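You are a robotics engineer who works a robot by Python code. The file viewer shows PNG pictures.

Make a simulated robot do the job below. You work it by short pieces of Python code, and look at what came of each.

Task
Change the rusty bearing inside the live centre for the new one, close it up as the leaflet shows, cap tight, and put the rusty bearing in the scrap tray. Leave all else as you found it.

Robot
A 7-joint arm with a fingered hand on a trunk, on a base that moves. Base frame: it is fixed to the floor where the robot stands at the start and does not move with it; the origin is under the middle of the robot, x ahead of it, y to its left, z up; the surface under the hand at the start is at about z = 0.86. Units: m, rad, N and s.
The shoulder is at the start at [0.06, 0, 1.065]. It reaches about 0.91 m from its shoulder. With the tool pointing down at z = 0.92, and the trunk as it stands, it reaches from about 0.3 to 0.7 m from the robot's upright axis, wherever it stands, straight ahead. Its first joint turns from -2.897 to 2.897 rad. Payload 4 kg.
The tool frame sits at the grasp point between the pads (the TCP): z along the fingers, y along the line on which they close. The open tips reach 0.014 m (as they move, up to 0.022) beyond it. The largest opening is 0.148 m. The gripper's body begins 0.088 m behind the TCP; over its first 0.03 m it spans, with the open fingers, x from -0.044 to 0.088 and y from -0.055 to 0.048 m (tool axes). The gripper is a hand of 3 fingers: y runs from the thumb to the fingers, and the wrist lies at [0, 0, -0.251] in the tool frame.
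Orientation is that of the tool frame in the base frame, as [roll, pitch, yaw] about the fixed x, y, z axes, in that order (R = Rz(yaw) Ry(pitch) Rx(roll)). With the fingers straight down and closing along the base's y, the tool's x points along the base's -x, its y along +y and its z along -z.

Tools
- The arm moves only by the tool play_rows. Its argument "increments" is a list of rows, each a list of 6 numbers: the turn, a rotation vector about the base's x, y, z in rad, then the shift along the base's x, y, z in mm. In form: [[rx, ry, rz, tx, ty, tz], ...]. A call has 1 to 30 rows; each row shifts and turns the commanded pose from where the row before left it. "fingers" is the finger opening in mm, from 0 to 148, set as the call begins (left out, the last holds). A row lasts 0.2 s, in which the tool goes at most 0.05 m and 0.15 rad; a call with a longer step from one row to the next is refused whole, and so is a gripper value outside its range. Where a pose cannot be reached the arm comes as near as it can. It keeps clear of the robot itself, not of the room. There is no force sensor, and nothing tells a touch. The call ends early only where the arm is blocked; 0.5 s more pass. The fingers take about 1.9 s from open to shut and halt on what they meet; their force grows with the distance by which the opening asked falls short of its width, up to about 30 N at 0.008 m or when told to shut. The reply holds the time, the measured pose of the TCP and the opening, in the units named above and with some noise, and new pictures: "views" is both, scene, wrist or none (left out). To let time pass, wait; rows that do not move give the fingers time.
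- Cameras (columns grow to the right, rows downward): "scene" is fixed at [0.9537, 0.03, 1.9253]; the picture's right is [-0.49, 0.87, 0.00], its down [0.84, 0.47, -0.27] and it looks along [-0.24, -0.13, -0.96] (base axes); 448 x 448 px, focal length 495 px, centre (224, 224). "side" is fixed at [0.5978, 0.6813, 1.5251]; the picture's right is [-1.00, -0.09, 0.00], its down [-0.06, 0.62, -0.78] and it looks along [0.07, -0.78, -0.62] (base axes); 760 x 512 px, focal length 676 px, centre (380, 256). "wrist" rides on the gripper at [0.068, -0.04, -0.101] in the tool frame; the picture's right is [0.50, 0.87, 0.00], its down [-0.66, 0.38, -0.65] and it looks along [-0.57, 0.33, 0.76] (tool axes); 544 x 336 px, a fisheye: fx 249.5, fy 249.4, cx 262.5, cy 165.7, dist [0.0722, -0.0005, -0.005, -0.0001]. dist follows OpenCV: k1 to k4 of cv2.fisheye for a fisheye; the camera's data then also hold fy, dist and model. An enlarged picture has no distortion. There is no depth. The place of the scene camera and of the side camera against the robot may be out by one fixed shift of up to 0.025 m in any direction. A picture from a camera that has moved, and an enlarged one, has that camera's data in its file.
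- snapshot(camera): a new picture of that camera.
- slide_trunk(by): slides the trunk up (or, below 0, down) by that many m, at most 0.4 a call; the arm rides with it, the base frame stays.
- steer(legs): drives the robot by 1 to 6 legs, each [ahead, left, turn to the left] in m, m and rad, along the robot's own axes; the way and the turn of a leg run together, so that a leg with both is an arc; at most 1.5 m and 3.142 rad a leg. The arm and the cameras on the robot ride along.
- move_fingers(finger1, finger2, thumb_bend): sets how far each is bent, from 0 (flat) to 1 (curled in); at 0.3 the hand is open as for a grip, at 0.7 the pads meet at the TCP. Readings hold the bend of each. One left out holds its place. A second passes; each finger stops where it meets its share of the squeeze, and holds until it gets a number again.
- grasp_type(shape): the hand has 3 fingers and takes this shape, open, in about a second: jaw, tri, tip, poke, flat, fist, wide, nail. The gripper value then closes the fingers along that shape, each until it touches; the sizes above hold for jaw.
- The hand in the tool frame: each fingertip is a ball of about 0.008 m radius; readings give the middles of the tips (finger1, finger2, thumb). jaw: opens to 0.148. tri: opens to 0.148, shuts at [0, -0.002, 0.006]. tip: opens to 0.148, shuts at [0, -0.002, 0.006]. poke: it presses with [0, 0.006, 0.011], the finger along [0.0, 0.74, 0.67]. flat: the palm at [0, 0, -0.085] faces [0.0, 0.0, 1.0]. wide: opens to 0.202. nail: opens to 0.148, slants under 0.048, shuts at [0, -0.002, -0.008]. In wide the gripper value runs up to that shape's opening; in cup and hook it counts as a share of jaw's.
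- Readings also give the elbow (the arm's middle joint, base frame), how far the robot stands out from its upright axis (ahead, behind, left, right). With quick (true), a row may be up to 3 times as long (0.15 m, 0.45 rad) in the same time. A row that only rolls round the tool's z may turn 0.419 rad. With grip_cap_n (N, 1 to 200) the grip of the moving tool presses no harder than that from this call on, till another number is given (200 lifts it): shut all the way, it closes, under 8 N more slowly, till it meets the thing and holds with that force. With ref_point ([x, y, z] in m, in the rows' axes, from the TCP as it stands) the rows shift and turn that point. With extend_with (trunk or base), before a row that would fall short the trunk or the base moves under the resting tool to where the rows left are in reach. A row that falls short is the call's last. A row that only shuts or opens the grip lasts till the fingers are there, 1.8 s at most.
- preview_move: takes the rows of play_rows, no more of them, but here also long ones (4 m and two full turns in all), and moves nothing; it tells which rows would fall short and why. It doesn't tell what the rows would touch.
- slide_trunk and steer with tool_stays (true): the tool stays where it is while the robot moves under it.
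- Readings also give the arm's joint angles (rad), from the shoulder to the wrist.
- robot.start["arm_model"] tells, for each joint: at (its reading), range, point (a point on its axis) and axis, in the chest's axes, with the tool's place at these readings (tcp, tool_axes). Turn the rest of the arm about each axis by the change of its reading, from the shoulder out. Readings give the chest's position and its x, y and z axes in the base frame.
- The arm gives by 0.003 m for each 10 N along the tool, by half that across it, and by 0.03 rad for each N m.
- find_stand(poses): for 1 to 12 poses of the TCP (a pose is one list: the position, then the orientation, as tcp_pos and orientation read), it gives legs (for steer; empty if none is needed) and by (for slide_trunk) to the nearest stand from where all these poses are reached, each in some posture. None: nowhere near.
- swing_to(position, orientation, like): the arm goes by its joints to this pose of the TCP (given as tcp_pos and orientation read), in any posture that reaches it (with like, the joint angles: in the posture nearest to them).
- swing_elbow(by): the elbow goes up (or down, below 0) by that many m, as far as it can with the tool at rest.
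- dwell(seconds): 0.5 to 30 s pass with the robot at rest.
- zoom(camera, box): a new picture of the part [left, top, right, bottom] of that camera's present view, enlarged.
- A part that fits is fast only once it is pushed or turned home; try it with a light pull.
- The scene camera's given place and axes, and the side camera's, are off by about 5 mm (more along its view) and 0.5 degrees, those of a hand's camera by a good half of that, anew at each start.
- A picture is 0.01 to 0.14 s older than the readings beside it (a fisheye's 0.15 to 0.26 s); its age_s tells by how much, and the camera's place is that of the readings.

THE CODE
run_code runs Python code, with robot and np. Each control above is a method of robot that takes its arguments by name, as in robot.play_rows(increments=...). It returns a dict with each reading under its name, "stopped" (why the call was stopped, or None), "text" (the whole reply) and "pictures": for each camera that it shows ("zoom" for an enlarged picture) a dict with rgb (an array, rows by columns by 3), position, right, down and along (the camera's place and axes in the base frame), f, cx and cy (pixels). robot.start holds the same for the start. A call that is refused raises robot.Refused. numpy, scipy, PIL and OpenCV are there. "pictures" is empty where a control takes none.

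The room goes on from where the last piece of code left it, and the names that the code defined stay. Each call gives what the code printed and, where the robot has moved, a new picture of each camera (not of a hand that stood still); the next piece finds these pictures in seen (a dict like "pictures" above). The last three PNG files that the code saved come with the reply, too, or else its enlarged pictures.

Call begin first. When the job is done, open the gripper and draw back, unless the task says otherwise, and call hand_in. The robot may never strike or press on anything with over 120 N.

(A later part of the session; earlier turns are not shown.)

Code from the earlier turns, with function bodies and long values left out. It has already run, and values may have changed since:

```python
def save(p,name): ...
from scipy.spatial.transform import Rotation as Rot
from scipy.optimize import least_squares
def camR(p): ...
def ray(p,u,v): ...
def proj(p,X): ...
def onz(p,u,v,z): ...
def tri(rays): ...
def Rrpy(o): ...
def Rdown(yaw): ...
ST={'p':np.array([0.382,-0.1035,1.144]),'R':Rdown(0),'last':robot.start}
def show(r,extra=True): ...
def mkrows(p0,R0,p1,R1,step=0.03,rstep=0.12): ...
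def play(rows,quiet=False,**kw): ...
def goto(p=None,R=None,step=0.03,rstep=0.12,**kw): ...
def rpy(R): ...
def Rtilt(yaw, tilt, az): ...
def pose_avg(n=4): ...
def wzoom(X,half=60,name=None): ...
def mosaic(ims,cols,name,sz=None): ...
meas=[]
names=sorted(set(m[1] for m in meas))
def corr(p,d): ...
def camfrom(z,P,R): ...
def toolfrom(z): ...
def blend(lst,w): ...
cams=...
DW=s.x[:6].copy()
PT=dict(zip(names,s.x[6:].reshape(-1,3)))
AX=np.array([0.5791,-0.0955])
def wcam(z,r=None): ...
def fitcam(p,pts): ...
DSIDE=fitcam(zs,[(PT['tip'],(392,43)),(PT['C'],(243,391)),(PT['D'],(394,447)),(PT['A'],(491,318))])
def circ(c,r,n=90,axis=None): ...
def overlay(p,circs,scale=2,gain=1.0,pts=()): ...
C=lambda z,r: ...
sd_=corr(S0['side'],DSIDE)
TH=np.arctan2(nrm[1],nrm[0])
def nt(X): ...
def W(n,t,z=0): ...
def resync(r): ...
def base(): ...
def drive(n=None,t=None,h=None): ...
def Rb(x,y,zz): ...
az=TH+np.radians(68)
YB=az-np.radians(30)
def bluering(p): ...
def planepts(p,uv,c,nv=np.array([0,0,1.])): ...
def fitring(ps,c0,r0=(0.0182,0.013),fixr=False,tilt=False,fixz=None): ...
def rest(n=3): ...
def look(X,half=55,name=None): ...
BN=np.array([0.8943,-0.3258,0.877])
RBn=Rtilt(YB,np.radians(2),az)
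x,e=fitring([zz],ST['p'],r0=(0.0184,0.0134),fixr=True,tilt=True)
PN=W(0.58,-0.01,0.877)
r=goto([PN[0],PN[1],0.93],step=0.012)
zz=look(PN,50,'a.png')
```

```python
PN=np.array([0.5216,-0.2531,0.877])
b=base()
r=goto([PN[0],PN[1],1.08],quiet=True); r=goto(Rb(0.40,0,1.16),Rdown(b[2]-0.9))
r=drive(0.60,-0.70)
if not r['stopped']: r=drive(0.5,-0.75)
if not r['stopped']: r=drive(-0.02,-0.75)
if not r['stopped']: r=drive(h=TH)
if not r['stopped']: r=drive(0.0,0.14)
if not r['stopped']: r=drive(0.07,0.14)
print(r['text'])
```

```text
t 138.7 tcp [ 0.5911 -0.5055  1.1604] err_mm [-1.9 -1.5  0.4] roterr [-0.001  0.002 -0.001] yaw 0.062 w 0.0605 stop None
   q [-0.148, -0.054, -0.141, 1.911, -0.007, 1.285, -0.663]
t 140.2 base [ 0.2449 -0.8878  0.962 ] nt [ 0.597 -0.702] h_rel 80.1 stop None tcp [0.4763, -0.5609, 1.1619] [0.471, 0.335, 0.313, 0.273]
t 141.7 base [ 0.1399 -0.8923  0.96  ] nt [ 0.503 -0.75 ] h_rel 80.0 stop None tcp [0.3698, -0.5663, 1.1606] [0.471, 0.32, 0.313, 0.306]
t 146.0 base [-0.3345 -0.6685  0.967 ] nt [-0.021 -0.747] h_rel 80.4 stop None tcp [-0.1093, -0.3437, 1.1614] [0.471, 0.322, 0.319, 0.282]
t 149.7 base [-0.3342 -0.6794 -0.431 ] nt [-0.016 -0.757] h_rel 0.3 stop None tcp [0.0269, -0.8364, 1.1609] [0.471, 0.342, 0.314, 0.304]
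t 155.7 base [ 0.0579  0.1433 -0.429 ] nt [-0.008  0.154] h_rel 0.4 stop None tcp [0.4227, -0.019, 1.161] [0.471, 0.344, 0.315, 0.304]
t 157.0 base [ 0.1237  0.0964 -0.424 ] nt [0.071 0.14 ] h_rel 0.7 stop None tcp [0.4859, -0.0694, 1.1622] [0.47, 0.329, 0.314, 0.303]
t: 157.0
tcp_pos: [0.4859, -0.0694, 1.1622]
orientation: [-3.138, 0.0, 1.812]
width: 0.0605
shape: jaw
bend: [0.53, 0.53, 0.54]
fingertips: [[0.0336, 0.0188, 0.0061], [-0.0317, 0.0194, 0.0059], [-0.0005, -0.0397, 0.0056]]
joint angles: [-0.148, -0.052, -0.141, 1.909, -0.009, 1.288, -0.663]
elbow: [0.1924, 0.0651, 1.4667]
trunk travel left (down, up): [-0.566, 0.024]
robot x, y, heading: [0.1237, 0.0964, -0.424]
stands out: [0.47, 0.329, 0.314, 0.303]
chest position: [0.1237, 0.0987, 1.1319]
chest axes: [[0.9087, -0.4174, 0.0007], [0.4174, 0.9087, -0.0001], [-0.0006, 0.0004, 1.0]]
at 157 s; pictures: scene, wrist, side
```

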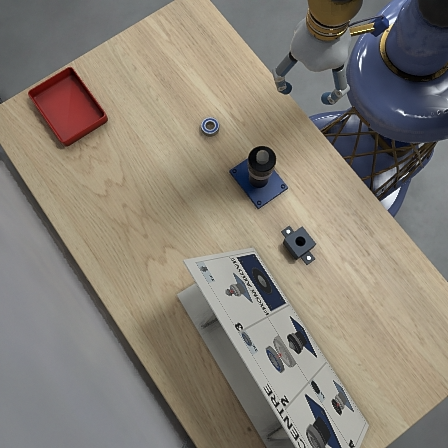

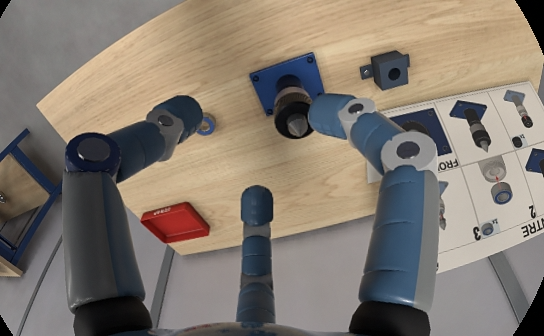

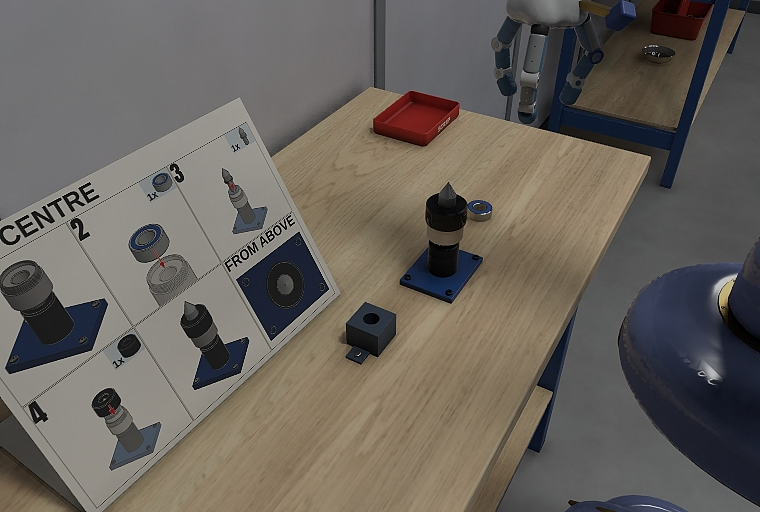

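```python
LOG=[]
def logerr(r):
    LOG.append(np.r_[np.array(r['tcp_pos'])-ST['p'],Rot.from_matrix(Rrpy(r['orientation'])@ST['R'].T).as_rotvec()])
def rollto(yaw,rstep=0.2,dz=0,**kw):
    d=yaw-ST['yaw']; n=max(1,int(np.ceil(abs(d)/rstep-1e-9)))
    r=play([[0,0,float(d/n),0,0,float(dz*1e3/n)]]*n,**kw); ST['yaw']=yaw; return r
r=goto([AX[0],AX[1],1.12],Rdown(-0.4),fingers=100); ST['yaw']=-0.4
r=goto([AX[0],AX[1],1.06],step=0.015)
V=[]
for yaw in [0.4,-1.2,-2.75,-4.3]:
    rollto(yaw); r=rest(); logerr(r)
    z=wzoom([AX[0],AX[1],1.0],55); V.append((z,r,ST['p'].copy(),ST['R'].copy()))
print(np.array(LOG)*1e3, np.mean(LOG,0)*1e3)
mosaic([overlay(wcam(v[0],v[1]) if False else corr(camfrom(v[0],*blend([toolfrom(v[0]),(np.array(v[1]['tcp_pos']),Rrpy(v[1]['orientation']))],np.array([1,1.]))),DW),[C(1.0,0.012),C(0.984,0.029)],1,1.6) for v in V],2,'a.png')
```

```text
t 159.0 tcp [ 0.5799 -0.0934  1.1191] err_mm [ 0.8  2.1 -0.9] roterr [-0.001  0.007  0.003] yaw -0.397 w 0.0987 stop None
   q [-0.105, 0.253, -0.082, 1.674, 0.017, 1.22, -1.587]
t 160.1 tcp [ 0.5787 -0.0947  1.058 ] err_mm [-0.4  0.8 -2. ] roterr [-0.     0.007  0.   ] yaw -0.4 w 0.0987 stop None
   q [-0.098, 0.312, -0.075, 1.785, 0.023, 1.051, -1.587]
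t 161.2 tcp [ 0.5801 -0.0943  1.0586] err_mm [ 1.   1.2 -1.4] roterr [-0.001  0.003  0.006] yaw 0.406 w 0.0987 stop None
   q [0.017, 0.309, 0.065, 1.787, -0.026, 1.049, -2.347]
t 163.9 tcp [ 0.5798 -0.0941  1.0592] err_mm [ 0.7  1.4 -0.8] roterr [-0.     0.001 -0.005] yaw -1.205 w 0.0987 stop None
   q [-0.175, 0.311, -0.168, 1.791, 0.059, 1.045, -0.812]
t 166.7 tcp [ 0.5798 -0.0941  1.0583] err_mm [ 0.7  1.4 -1.7] roterr [ 0.002 -0.    -0.001] yaw -2.751 w 0.0987 stop None
   q [-0.405, 0.335, -0.454, 1.789, 0.169, 1.056, 0.637]
t 169.3 tcp [ 0.5797 -0.0945  1.058 ] err_mm [ 0.6  1.  -2. ] roterr [ 0.    -0.003 -0.003] yaw 1.981 w 0.0987 stop None
   q [-0.654, 0.396, -0.777, 1.792, 0.312, 1.077, 2.068]
[[ 0.8     1.     -1.3    -1.011   3.9152 -0.4085]
 [ 0.7     1.3    -0.9     0.7171  0.9149  0.4076]
 [ 0.8     1.4    -2.      1.854  -0.3151  1.4081]
 [ 0.7     1.2    -2.      0.5264 -3.6919  1.4091]] [ 0.75    1.225  -1.55    0.5216  0.2058  0.7041]
at 170 s; pictures: scene, wrist, side, a.png
```

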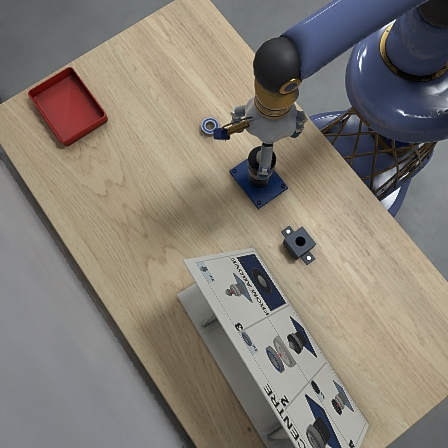

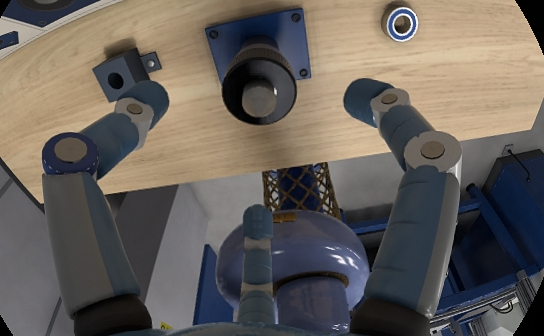

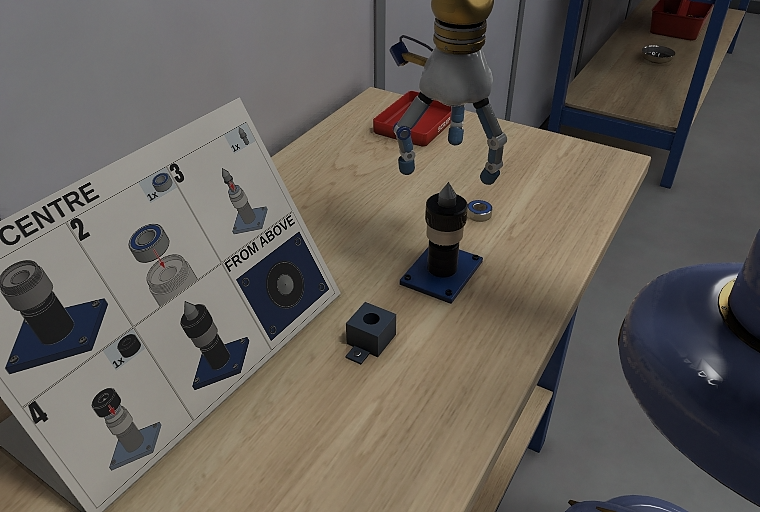

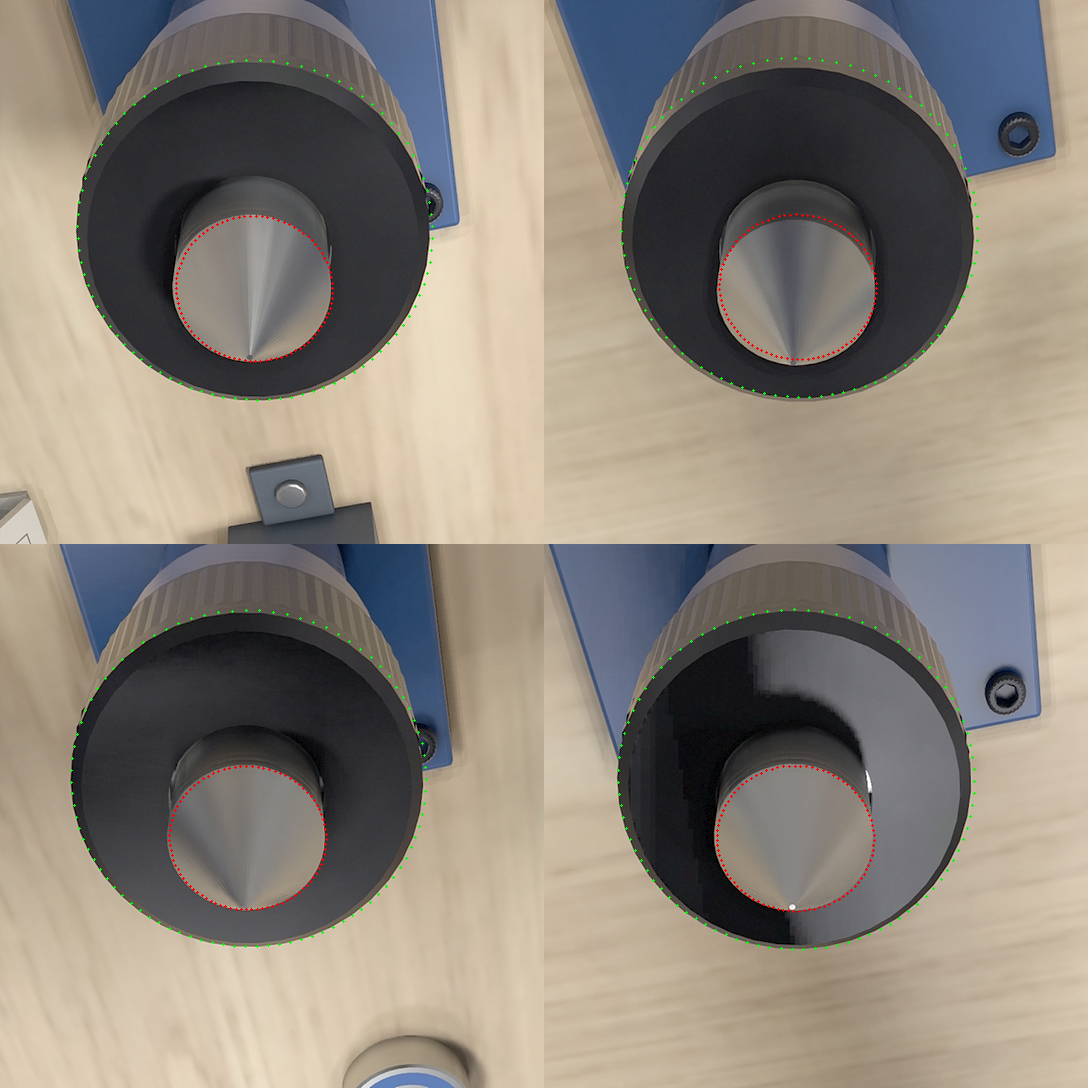

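```python
off=np.mean(LOG,0)[:3]; ST['p']=ST['p']+off; LOG=[]
cams2=[camfrom(z,*blend([toolfrom(z),(np.array(r['tcp_pos']),Rrpy(r['orientation'])),(p+off,R)],np.array([1,1,2.]))) for z,r,p,R in V]
allc=cams+cams2
meas2=meas+[(10,'tip',(250,357)),(11,'tip',(250,363)),(12,'tip',(245,364)),(13,'tip',(248,363)),(11,'C',(475,135)),(13,'A',(461,147)),(10,'hb',(291,492))]
def res(x):
    d=x[:6];X=x[6:].reshape(-1,3)
    o=[(proj(corr(allc[i],d),X[names.index(n)])[0]-uv)/((1.0 if n=='tip' else 1.5)*allc[i]['f']/680) for i,n,uv in meas2]
    return np.r_[np.concatenate(o),d[:3]/0.003,d[3:]/0.006]
s=least_squares(res,np.r_[DW,np.array([PT[n] for n in names]).ravel()],x_scale=0.001)
print(DW,s.x[:6]); print(s.fun[:-6].reshape(-1,2)[-7:]); DW=s.x[:6].copy(); PT=dict(zip(names,s.x[6:].reshape(-1,3))); print(PT['tip'])
print(tri([ray(corr(allc[i],DW),*uv) for i,n,uv in meas2[-7:-3]]))
```

```text
[ 0.0035 -0.0011 -0.0013  0.0047  0.0009 -0.0046] [ 0.004  -0.0014 -0.0011  0.0055  0.0029 -0.0056]
[[ 1.1669  0.5042]
 [ 0.5869 -2.6406]
 [-0.0956  0.5067]
 [ 1.1141  0.5247]
 [ 0.3061 -1.6414]
 [ 0.3129 -0.1318]
 [ 0.5401  0.9066]]
[ 0.5793 -0.0956  1.0201]
(array([ 0.5795, -0.0957,  1.0202]), [0.0002, 0.0004, 0.0003, 0.0002])
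at 170 s; pictures: none, as the robot has not moved
```

```python
AX=np.array([0.5794,-0.0956])
def A(z): return np.array([AX[0],AX[1],z])
def sidez(X,h=43,name=None):
    u,v=proj(sd_,X)[0]
    z=corr(robot.zoom(camera='side',box=[int(u-h*1.484),int(v-h),int(u+h*1.484),int(v+h)])['pictures']['zoom'],DSIDE)
    if name: save(z,name)
    return z
def bright(p,g=1.6): return np.clip(255*((p['rgb'] if isinstance(p,dict) else p)/255.)**(1/g),0,255).astype(np.uint8)
s_ref=sidez(A(0.975))
rollto(-4.7)
r=goto(A(1.02),fingers=84,step=0.015); r=goto(A(0.979),step=0.008)
r=play([[0]*6]*2,fingers=0,grip_cap_n=200); r=rest(); show(r); print(r['fingertips'],r['text'])
w0=look(A(0.98),60); s0=sidez(A(0.975))
save(bright(w0),'a.png'); mosaic([bright(s_ref),bright(s0)],2,'b.png')
```

```text
t 170.9 tcp [ 0.5802 -0.094   1.058 ] err_mm [ 0.4  0.3 -0.5] roterr [-0.001 -0.002 -0.001] yaw 1.583 w 0.0987 stop None
   q [-0.714, 0.421, -0.857, 1.792, 0.356, 1.089, 2.429]
t 172.0 tcp [ 0.5778 -0.096   1.0195] err_mm [-1.6 -0.4 -0.5] roterr [-0.003 -0.002  0.003] yaw 1.587 w 0.081 stop None
   q [-0.679, 0.473, -0.82, 1.85, 0.408, 0.993, 2.381]
t 173.6 tcp [ 0.5781 -0.0958  0.979 ] err_mm [-1.3 -0.2 -0. ] roterr [-0.003 -0.002  0.003] yaw 1.587 w 0.0832 stop None
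   q [-0.637, 0.538, -0.77, 1.894, 0.473, 0.899, 2.33]
t 175.6 tcp [ 0.5803 -0.0955  0.9793] err_mm [0.9 0.1 0.3] roterr [-0.003 -0.002  0.003] yaw 1.587 w 0.0516 stop None
   q [-0.637, 0.539, -0.77, 1.892, 0.475, 0.897, 2.33]
t 176.3 tcp [ 0.5803 -0.0955  0.9793] err_mm [0.9 0.1 0.3] roterr [-0.003 -0.002  0.003] yaw 1.587 w 0.0516 stop None
   q [-0.637, 0.541, -0.77, 1.892, 0.475, 0.899, 2.33]
[[0.0276, 0.0171, 0.0056], [-0.0276, 0.0173, 0.0047], [0.0, -0.0332, 0.0052]] t: 176.3
tcp_pos: [0.5803, -0.0955, 0.9793]
orientation: [-3.14, -0.003, -1.555]
width: 0.0516
shape: jaw
bend: [0.57, 0.57, 0.56]
fingertips: [[0.0276, 0.0171, 0.0056], [-0.0276, 0.0173, 0.0047], [0.0, -0.0332, 0.0052]]
joint angles: [-0.637, 0.541, -0.77, 1.892, 0.475, 0.899, 2.33]
elbow: [0.3755, 0.0873, 1.4067]
joints allow a turn about the tool's z of: [1.222, -6.283]
trunk travel left (down, up): [-0.566, 0.024]
robot x, y, heading: [0.1237, 0.0965, -0.424]
stands out: [0.587, 0.329, 0.314, 0.303]
chest position: [0.1244, 0.0988, 1.1308]
chest axes: [[0.9087, -0.4174, -0.0004], [0.4174, 0.9087, -0.0002], [0.0005, 0.0, 1.0]]
at 177 s; pictures: scene, wrist, side, a.png, b.png
```

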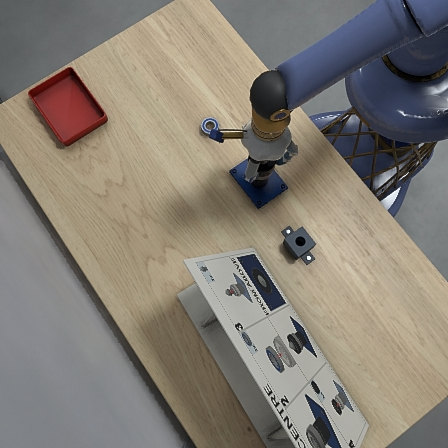

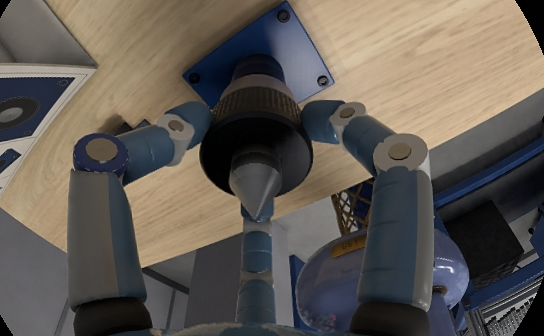

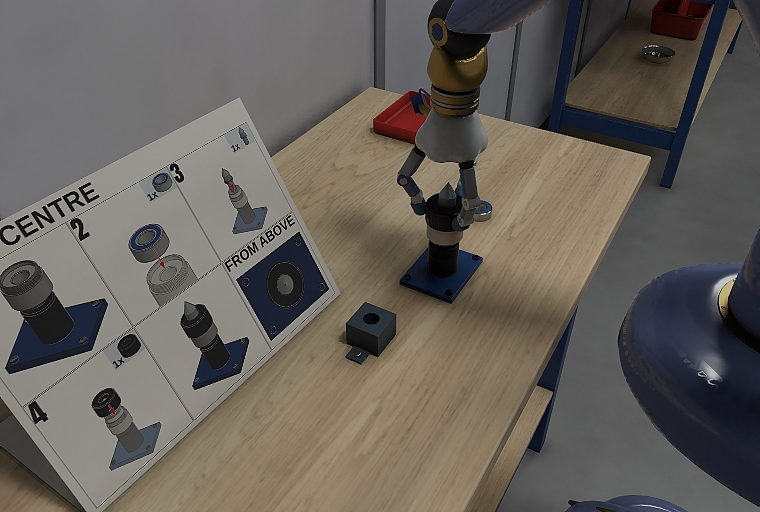

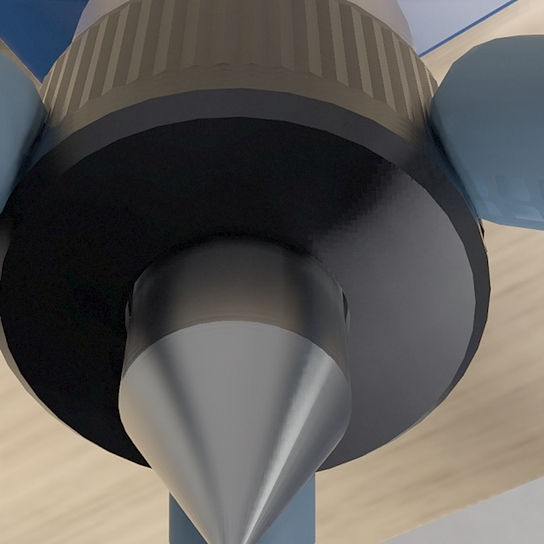

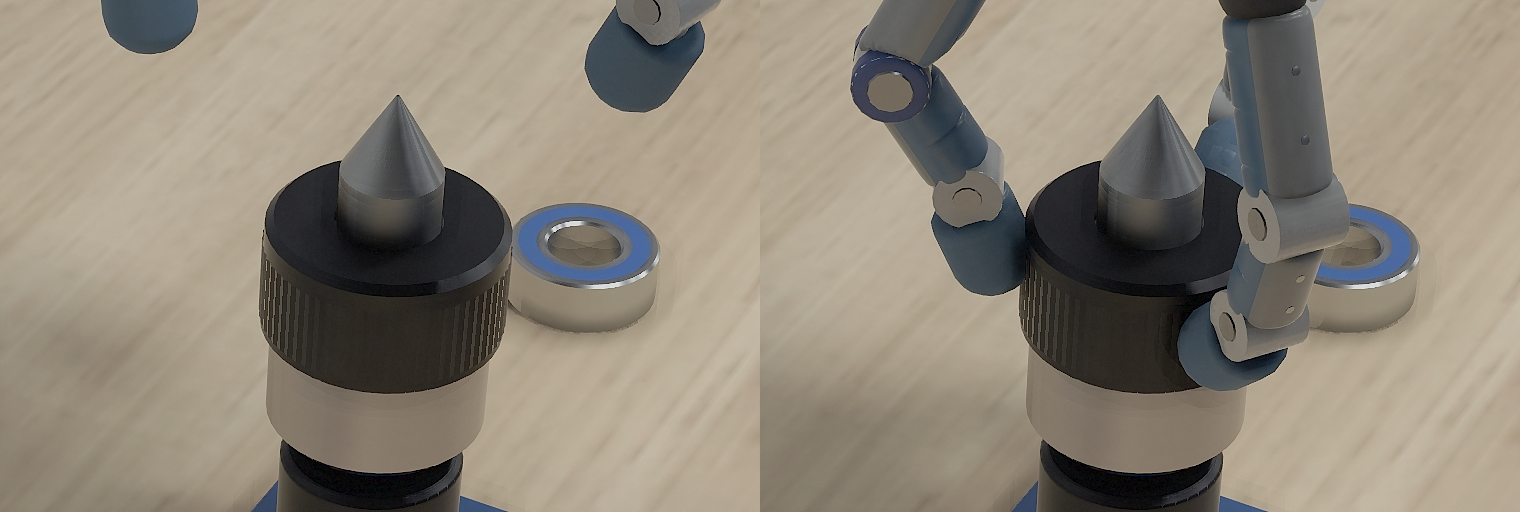

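```python
ws=[w0]
for i in range(3):
    r=rollto(ST['yaw']+0.25,rstep=0.06,dz=0.00008); print(r['fingertips'])
    ws.append(look(A(0.98),60))
mosaic([bright(w)[:200] for w in ws],1,'a.png'); s1=sidez(A(0.975)); mosaic([bright(s_ref),bright(s1)],2,'b.png')
```

```text
t 178.4 tcp [ 0.5802 -0.0959  0.9793] err_mm [ 0.8 -0.3  0.2] roterr [ 0.001 -0.003 -0.011] yaw 1.823 w 0.0513 stop None
   q [-0.593, 0.522, -0.714, 1.89, 0.436, 0.888, 2.126]
[[0.0276, 0.0171, 0.0056], [-0.0293, 0.0164, 0.004], [0.0, -0.0332, 0.0052]]
t 180.4 tcp [ 0.58   -0.095   0.9794] err_mm [0.6 0.6 0.2] roterr [ 0.    -0.001 -0.003] yaw 2.081 w 0.0512 stop None
   q [-0.552, 0.504, -0.653, 1.89, 0.393, 0.876, 1.906]
[[0.0288, 0.0155, 0.0053], [-0.0262, 0.0163, 0.0052], [0.0, -0.0332, 0.0052]]
t 182.3 tcp [ 0.5799 -0.0952  0.9795] err_mm [0.5 0.4 0.3] roterr [-0.004 -0.005 -0.003] yaw 2.331 w 0.0512 stop None
   q [-0.51, 0.487, -0.595, 1.895, 0.353, 0.86, 1.688]
[[0.0288, 0.0155, 0.0053], [-0.0278, 0.0178, 0.0049], [0.0, -0.0332, 0.0052]]
at 183 s; pictures: scene, wrist, side, a.png, b.png
```

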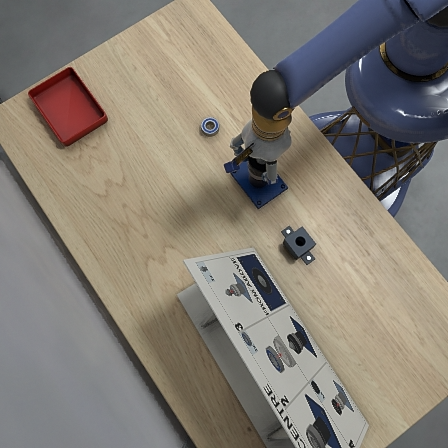

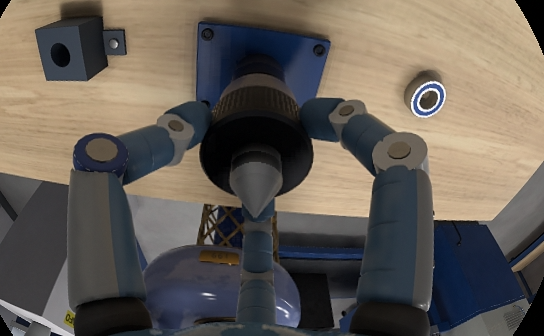

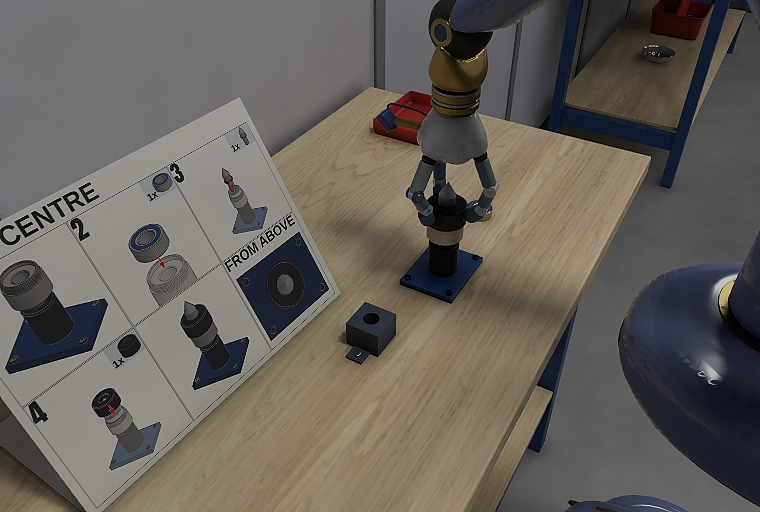

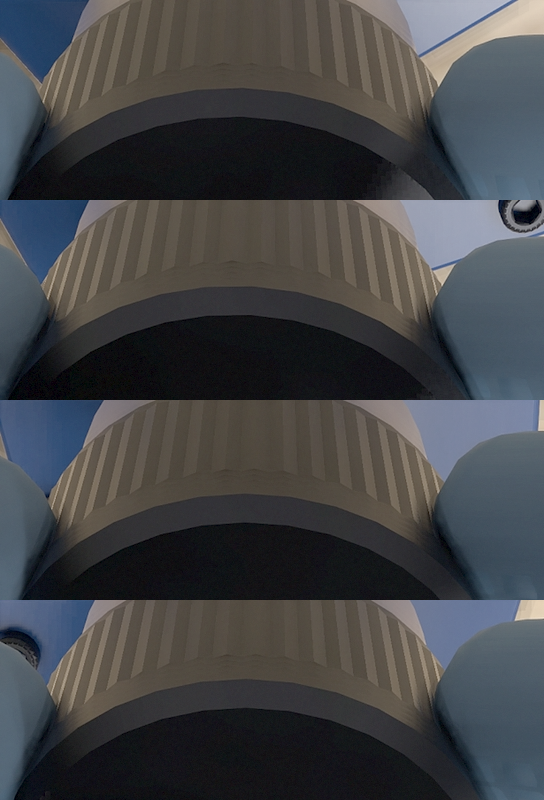

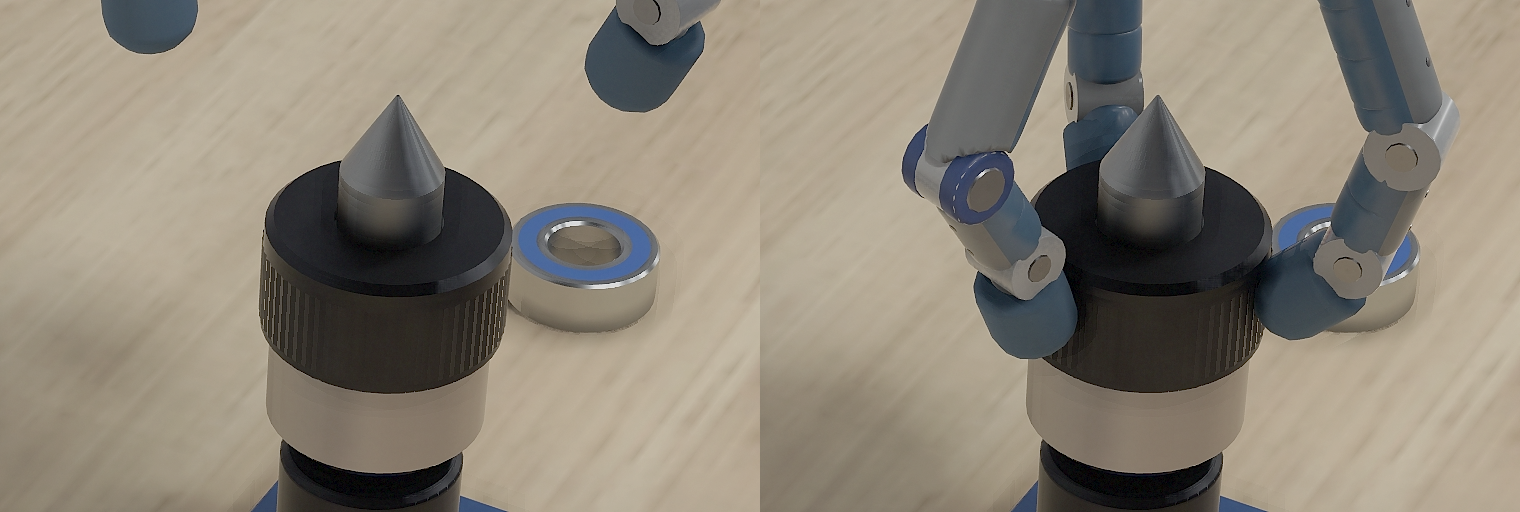

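```python
def wfix(box=(190,60,330,200)):
    r=rest(); return wcam(robot.zoom(camera='wrist',box=list(box))['pictures']['zoom'],r)
ws=[wfix()]; ss=[]
for i in range(4):
    r=rollto(ST['yaw']+1.1,rstep=0.11,dz=0.0003)
    ws.append(wfix()); ss.append(sidez(A(0.975)))
mosaic([bright(w)[50:250] for w in ws],1,'a.png'); mosaic([bright(s)[:,190:570] for s in [s_ref]+ss],5,'b.png'); print(ST['yaw'])
```

```text
t 186.1 tcp [ 0.5801 -0.0956  0.9796] err_mm [0.7 0.  0.1] roterr [ 0.003 -0.001 -0.002] yaw -2.852 w 0.0514 stop None
   q [-0.304, 0.443, -0.339, 1.892, 0.197, 0.838, 0.714]
t 189.2 tcp [ 0.5801 -0.0957  0.9798] err_mm [ 0.7 -0.1 -0. ] roterr [ 0.005  0.003 -0.004] yaw -1.754 w 0.0514 stop None
   q [-0.105, 0.428, -0.093, 1.887, 0.054, 0.833, -0.264]
t 192.3 tcp [ 0.5793 -0.0964  0.9804] err_mm [-0.1 -0.8  0.3] roterr [ 0.001  0.007 -0.004] yaw -0.654 w 0.0522 stop None
   q [0.089, 0.431, 0.15, 1.883, -0.086, 0.84, -1.244]
t 195.4 tcp [ 0.5793 -0.0963  0.9807] err_mm [-0.1 -0.7  0.3] roterr [-0.003  0.002 -0.003] yaw 0.447 w 0.0522 stop None
   q [0.26, 0.445, 0.365, 1.888, -0.213, 0.845, -2.236]
0.4500000000000002
at 196 s; pictures: scene, wrist, side, a.png, b.png
```

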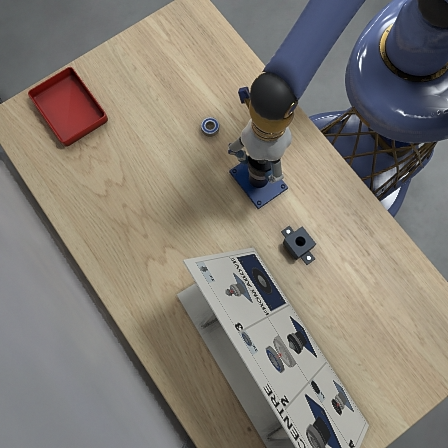

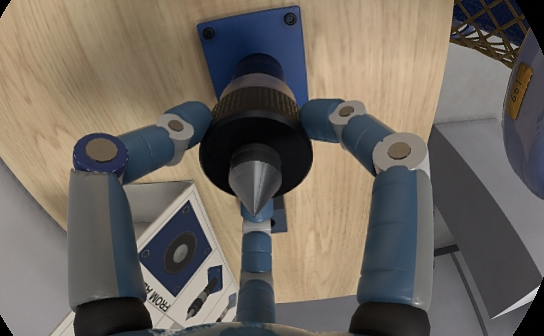

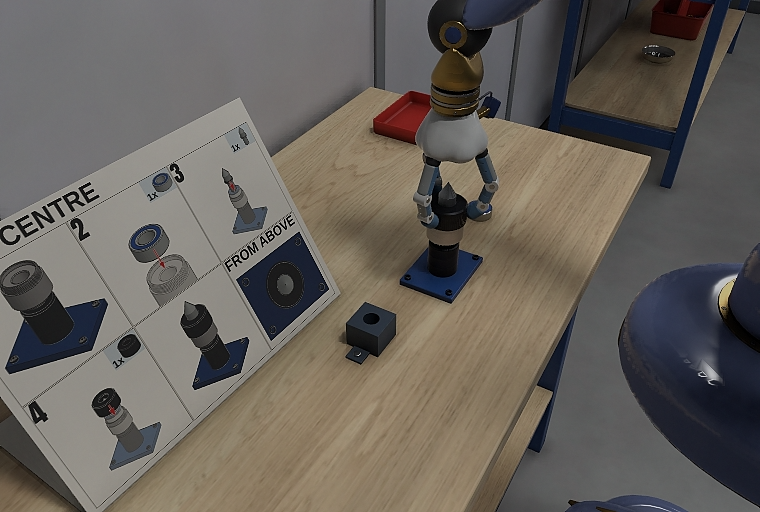

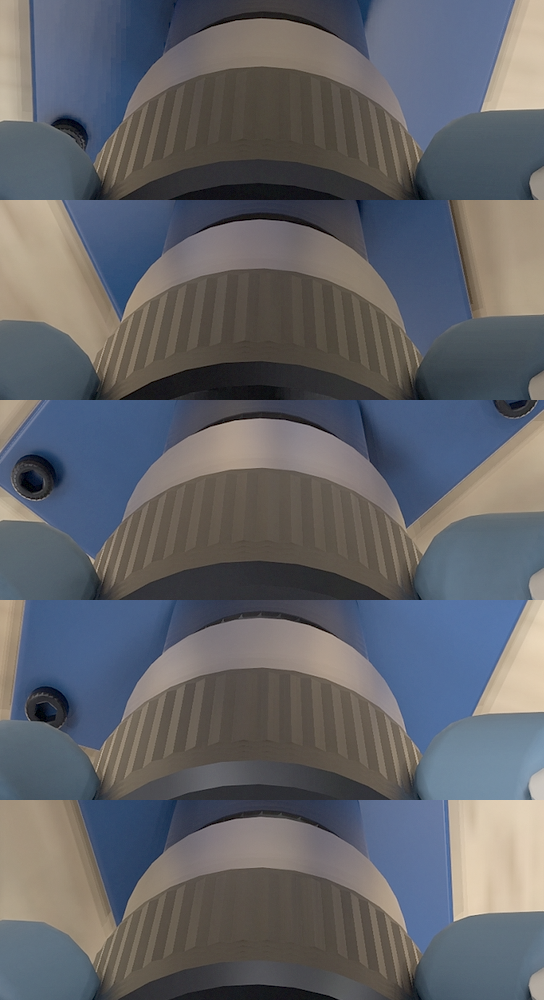

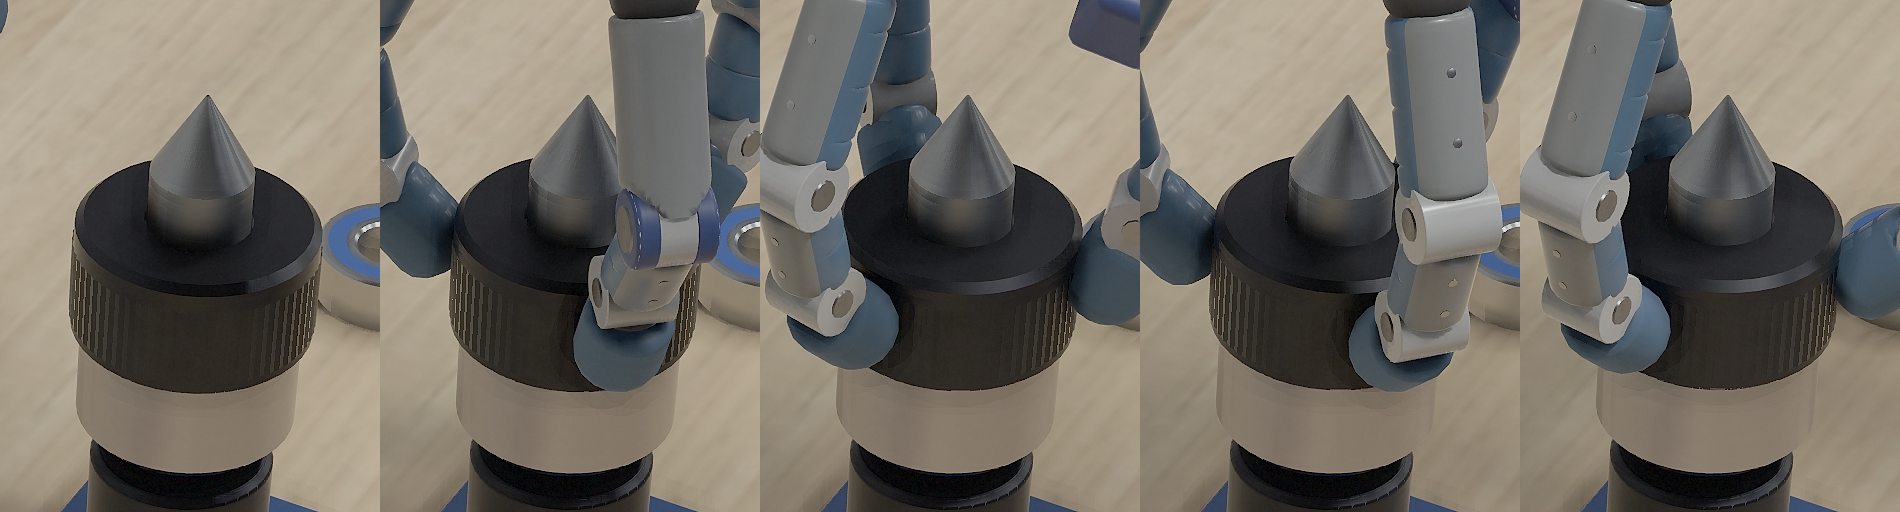

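```python
sA=sidez(A(0.975))
r=goto(ST['p']+[0,0,0.003],step=0.001); r=rest(); show(r); print(r['fingertips'])
sB=sidez(A(0.975)); mosaic([bright(s)[:,190:570] for s in [s_ref,sA,sB]],3,'b.png')
```

```text
t 197.0 tcp [ 0.5799 -0.0961  0.9802] err_mm [ 0.5 -0.5 -3.2] roterr [-0.003  0.003 -0.005] yaw 0.445 w 0.0517 stop None
   q [0.262, 0.443, 0.365, 1.888, -0.211, 0.846, -2.236]
t 197.7 tcp [ 0.5798 -0.0961  0.9803] err_mm [ 0.4 -0.5 -3.1] roterr [-0.005  0.001 -0.003] yaw 0.447 w 0.0517 stop None
   q [0.262, 0.443, 0.365, 1.888, -0.211, 0.846, -2.236]
[[0.0294, 0.016, 0.0046], [-0.028, 0.0166, 0.0046], [0.0, -0.0332, 0.0052]]
at 198 s; pictures: scene, wrist, side, b.png
```

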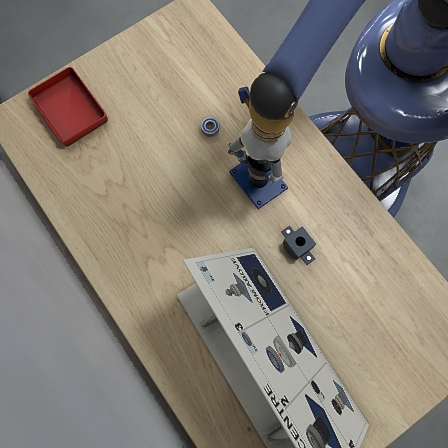

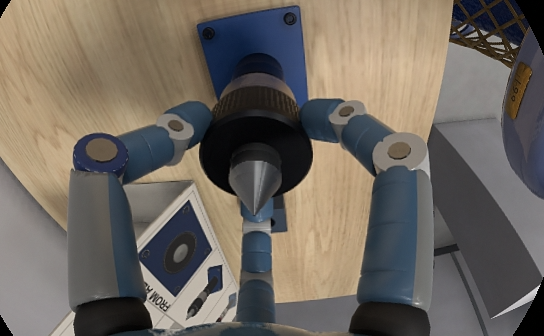

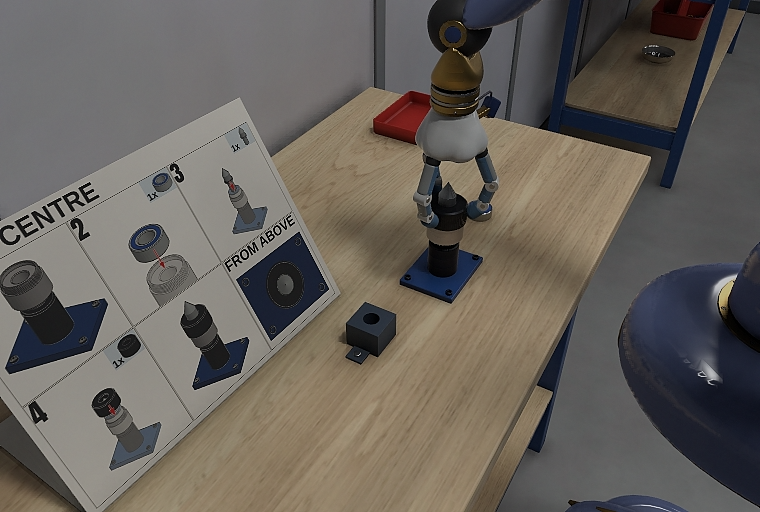

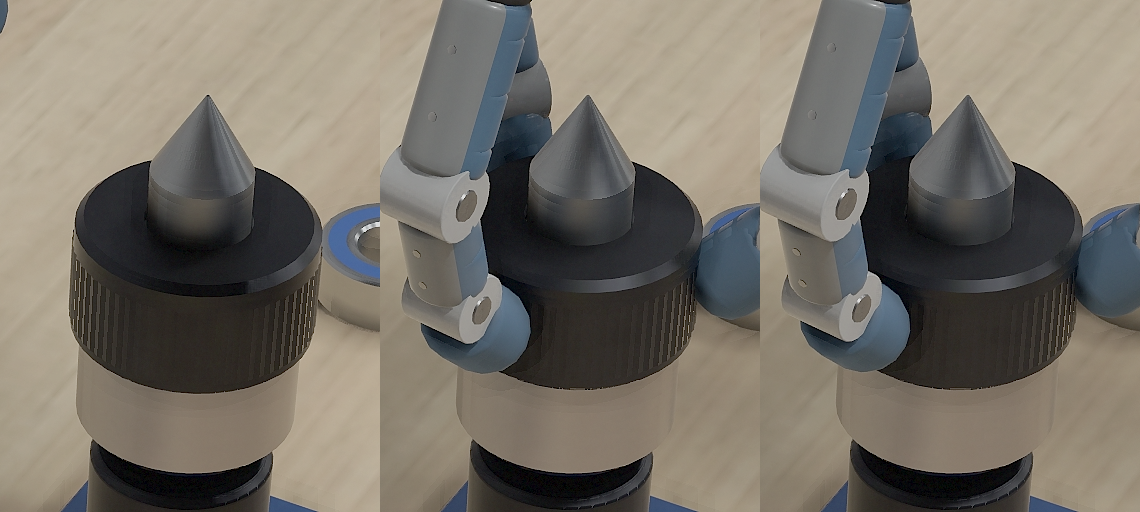

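```python
TOT=5.15
goto(A(0.9803),step=0.001,quiet=True)
play([[0]*6]*2,fingers=76,quiet=True)
rollto(-4.7,rstep=0.3)
goto(A(0.980),quiet=True)
r=play([[0]*6]*2,fingers=0); r=rest(); z0=r['tcp_pos'][2]
goto(A(0.982),step=0.001,quiet=True)
for i in range(10):
    r=rollto(ST['yaw']+0.52,rstep=0.11,dz=0.00013,quiet=True); TOT+=0.52
    e=(r['tcp_pos'][2]-ST['p'][2])*1e3; print(round(TOT,2),r['tcp_pos'],round(e,1),r['width'],r['stopped'])
    if e>-0.7 or r['stopped']: break
sB=sidez(A(0.975)); mosaic([bright(s)[:,190:570] for s in [s_ref,sA,sB]],3,'b.png')
```

```text
t 204.3 tcp [ 0.5798 -0.0964  0.9794] err_mm [ 0.4 -0.8 -0.9] roterr [ 0.002 -0.004 -0.007] yaw 1.577 w 0.0759 stop None
   q [-0.634, 0.539, -0.768, 1.89, 0.476, 0.901, 2.337]
t 206.5 tcp [ 0.5787 -0.095   0.9789] err_mm [-0.7  0.6 -1.1] roterr [ 0.001 -0.002 -0.001] yaw 1.583 w 0.0518 stop None
   q [-0.632, 0.539, -0.766, 1.89, 0.476, 0.901, 2.332]
5.67 [0.5786, -0.0948, 0.9793] -2.8 0.0517 None
6.19 [0.5783, -0.0945, 0.9794] -2.9 0.0517 None
6.71 [0.5796, -0.0942, 0.9778] -4.6 0.0514 None
7.23 [0.5796, -0.0945, 0.9779] -4.6 0.0519 None
7.75 [0.5792, -0.0945, 0.9781] -4.5 0.0518 None
8.27 [0.5788, -0.0958, 0.9803] -2.5 0.0518 None
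8.79 [0.5789, -0.0961, 0.9805] -2.4 0.0518 None
9.31 [0.579, -0.0962, 0.9805] -2.5 0.0518 None
9.83 [0.5792, -0.0962, 0.9807] -2.5 0.0518 None
10.35 [0.5793, -0.0962, 0.9807] -2.6 0.0518 None
at 221 s; pictures: scene, wrist, side, b.png
```

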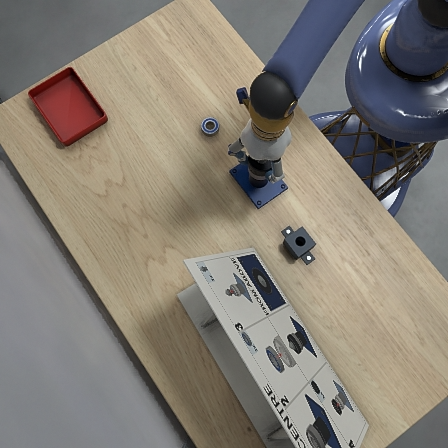

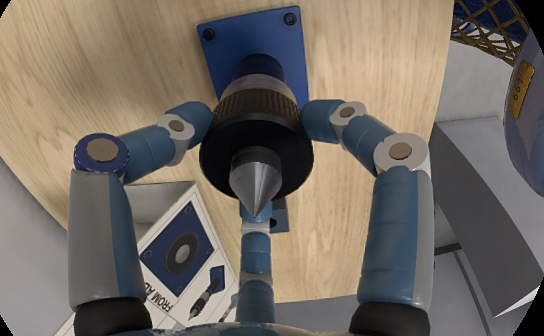

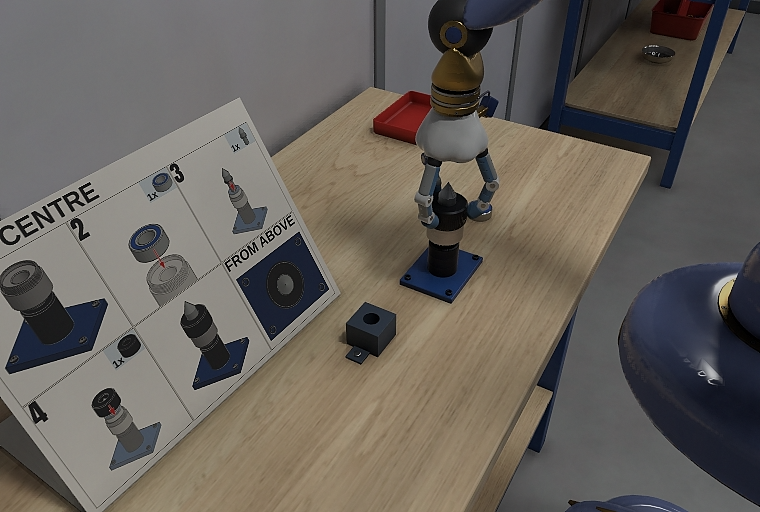

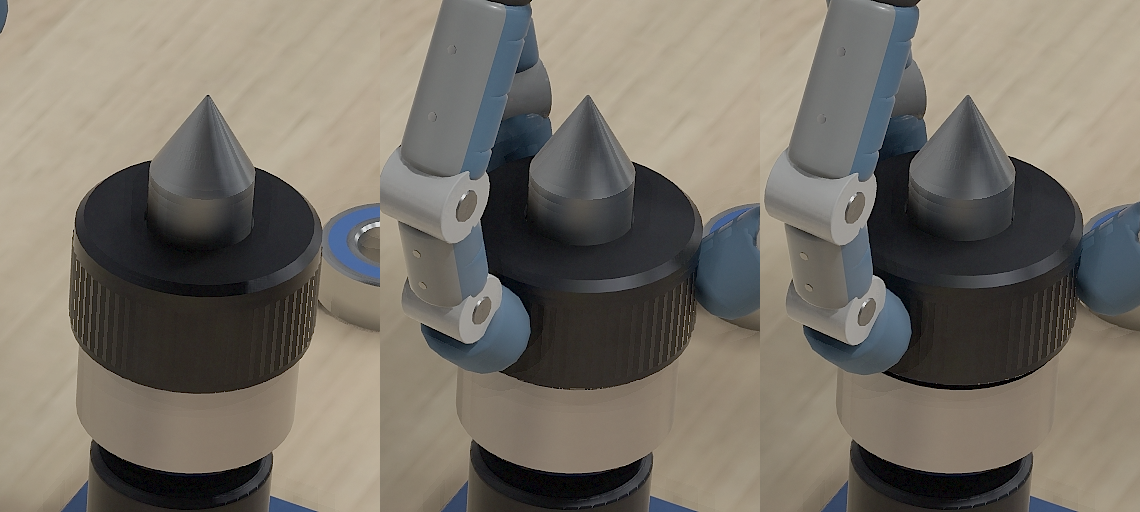

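```python
def unscrew_stroke():
    global TOT
    goto(ST['p']-[0,0,0.002],step=0.001,quiet=True)
    play([[0]*6]*2,fingers=76,quiet=True)
    rollto(-4.7,rstep=0.3,quiet=True)
    zg=0.979+TOT*0.00024
    goto(A(zg),quiet=True)
    r=play([[0]*6]*2,fingers=0)
    goto(A(zg+0.0025),step=0.001,quiet=True)
    for i in range(10):
        r=rollto(ST['yaw']+0.52,rstep=0.11,dz=0.00013,quiet=True); TOT+=0.52
        e=(r['tcp_pos'][2]-ST['p'][2])*1e3; print(round(TOT,2),r['tcp_pos'],round(e,1),r['width'],r['stopped'])
        if e>-1.0 or r['stopped']: break
unscrew_stroke()
sA=sB; sB=sidez(A(0.975)); mosaic([bright(s)[:,190:570] for s in [s_ref,sA,sB]],3,'b.png')
```

```text
t 229.5 tcp [ 0.5798 -0.0963  0.9783] err_mm [ 0.4 -0.7 -3.2] roterr [-0.002  0.002  0.002] yaw 1.586 w 0.0516 stop None
   q [-0.639, 0.546, -0.773, 1.888, 0.48, 0.902, 2.327]
10.87 [0.5798, -0.0964, 0.9787] -5.4 0.0517 None
11.39 [0.5798, -0.0961, 0.9789] -5.3 0.0517 None
11.91 [0.5795, -0.096, 0.979] -5.4 0.0517 None
12.43 [0.5793, -0.0961, 0.9791] -5.4 0.0517 None
12.95 [0.5794, -0.0964, 0.9793] -5.3 0.0518 None
13.47 [0.579, -0.096, 0.9798] -5.0 0.0518 None
13.99 [0.5791, -0.0964, 0.9798] -5.1 0.0518 None
14.51 [0.5792, -0.0963, 0.9799] -5.1 0.0518 None
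15.03 [0.5792, -0.0962, 0.98] -5.2 0.0518 None
15.55 [0.5793, -0.0961, 0.9802] -5.1 0.0518 None
at 243 s; pictures: scene, wrist, side, b.png
```

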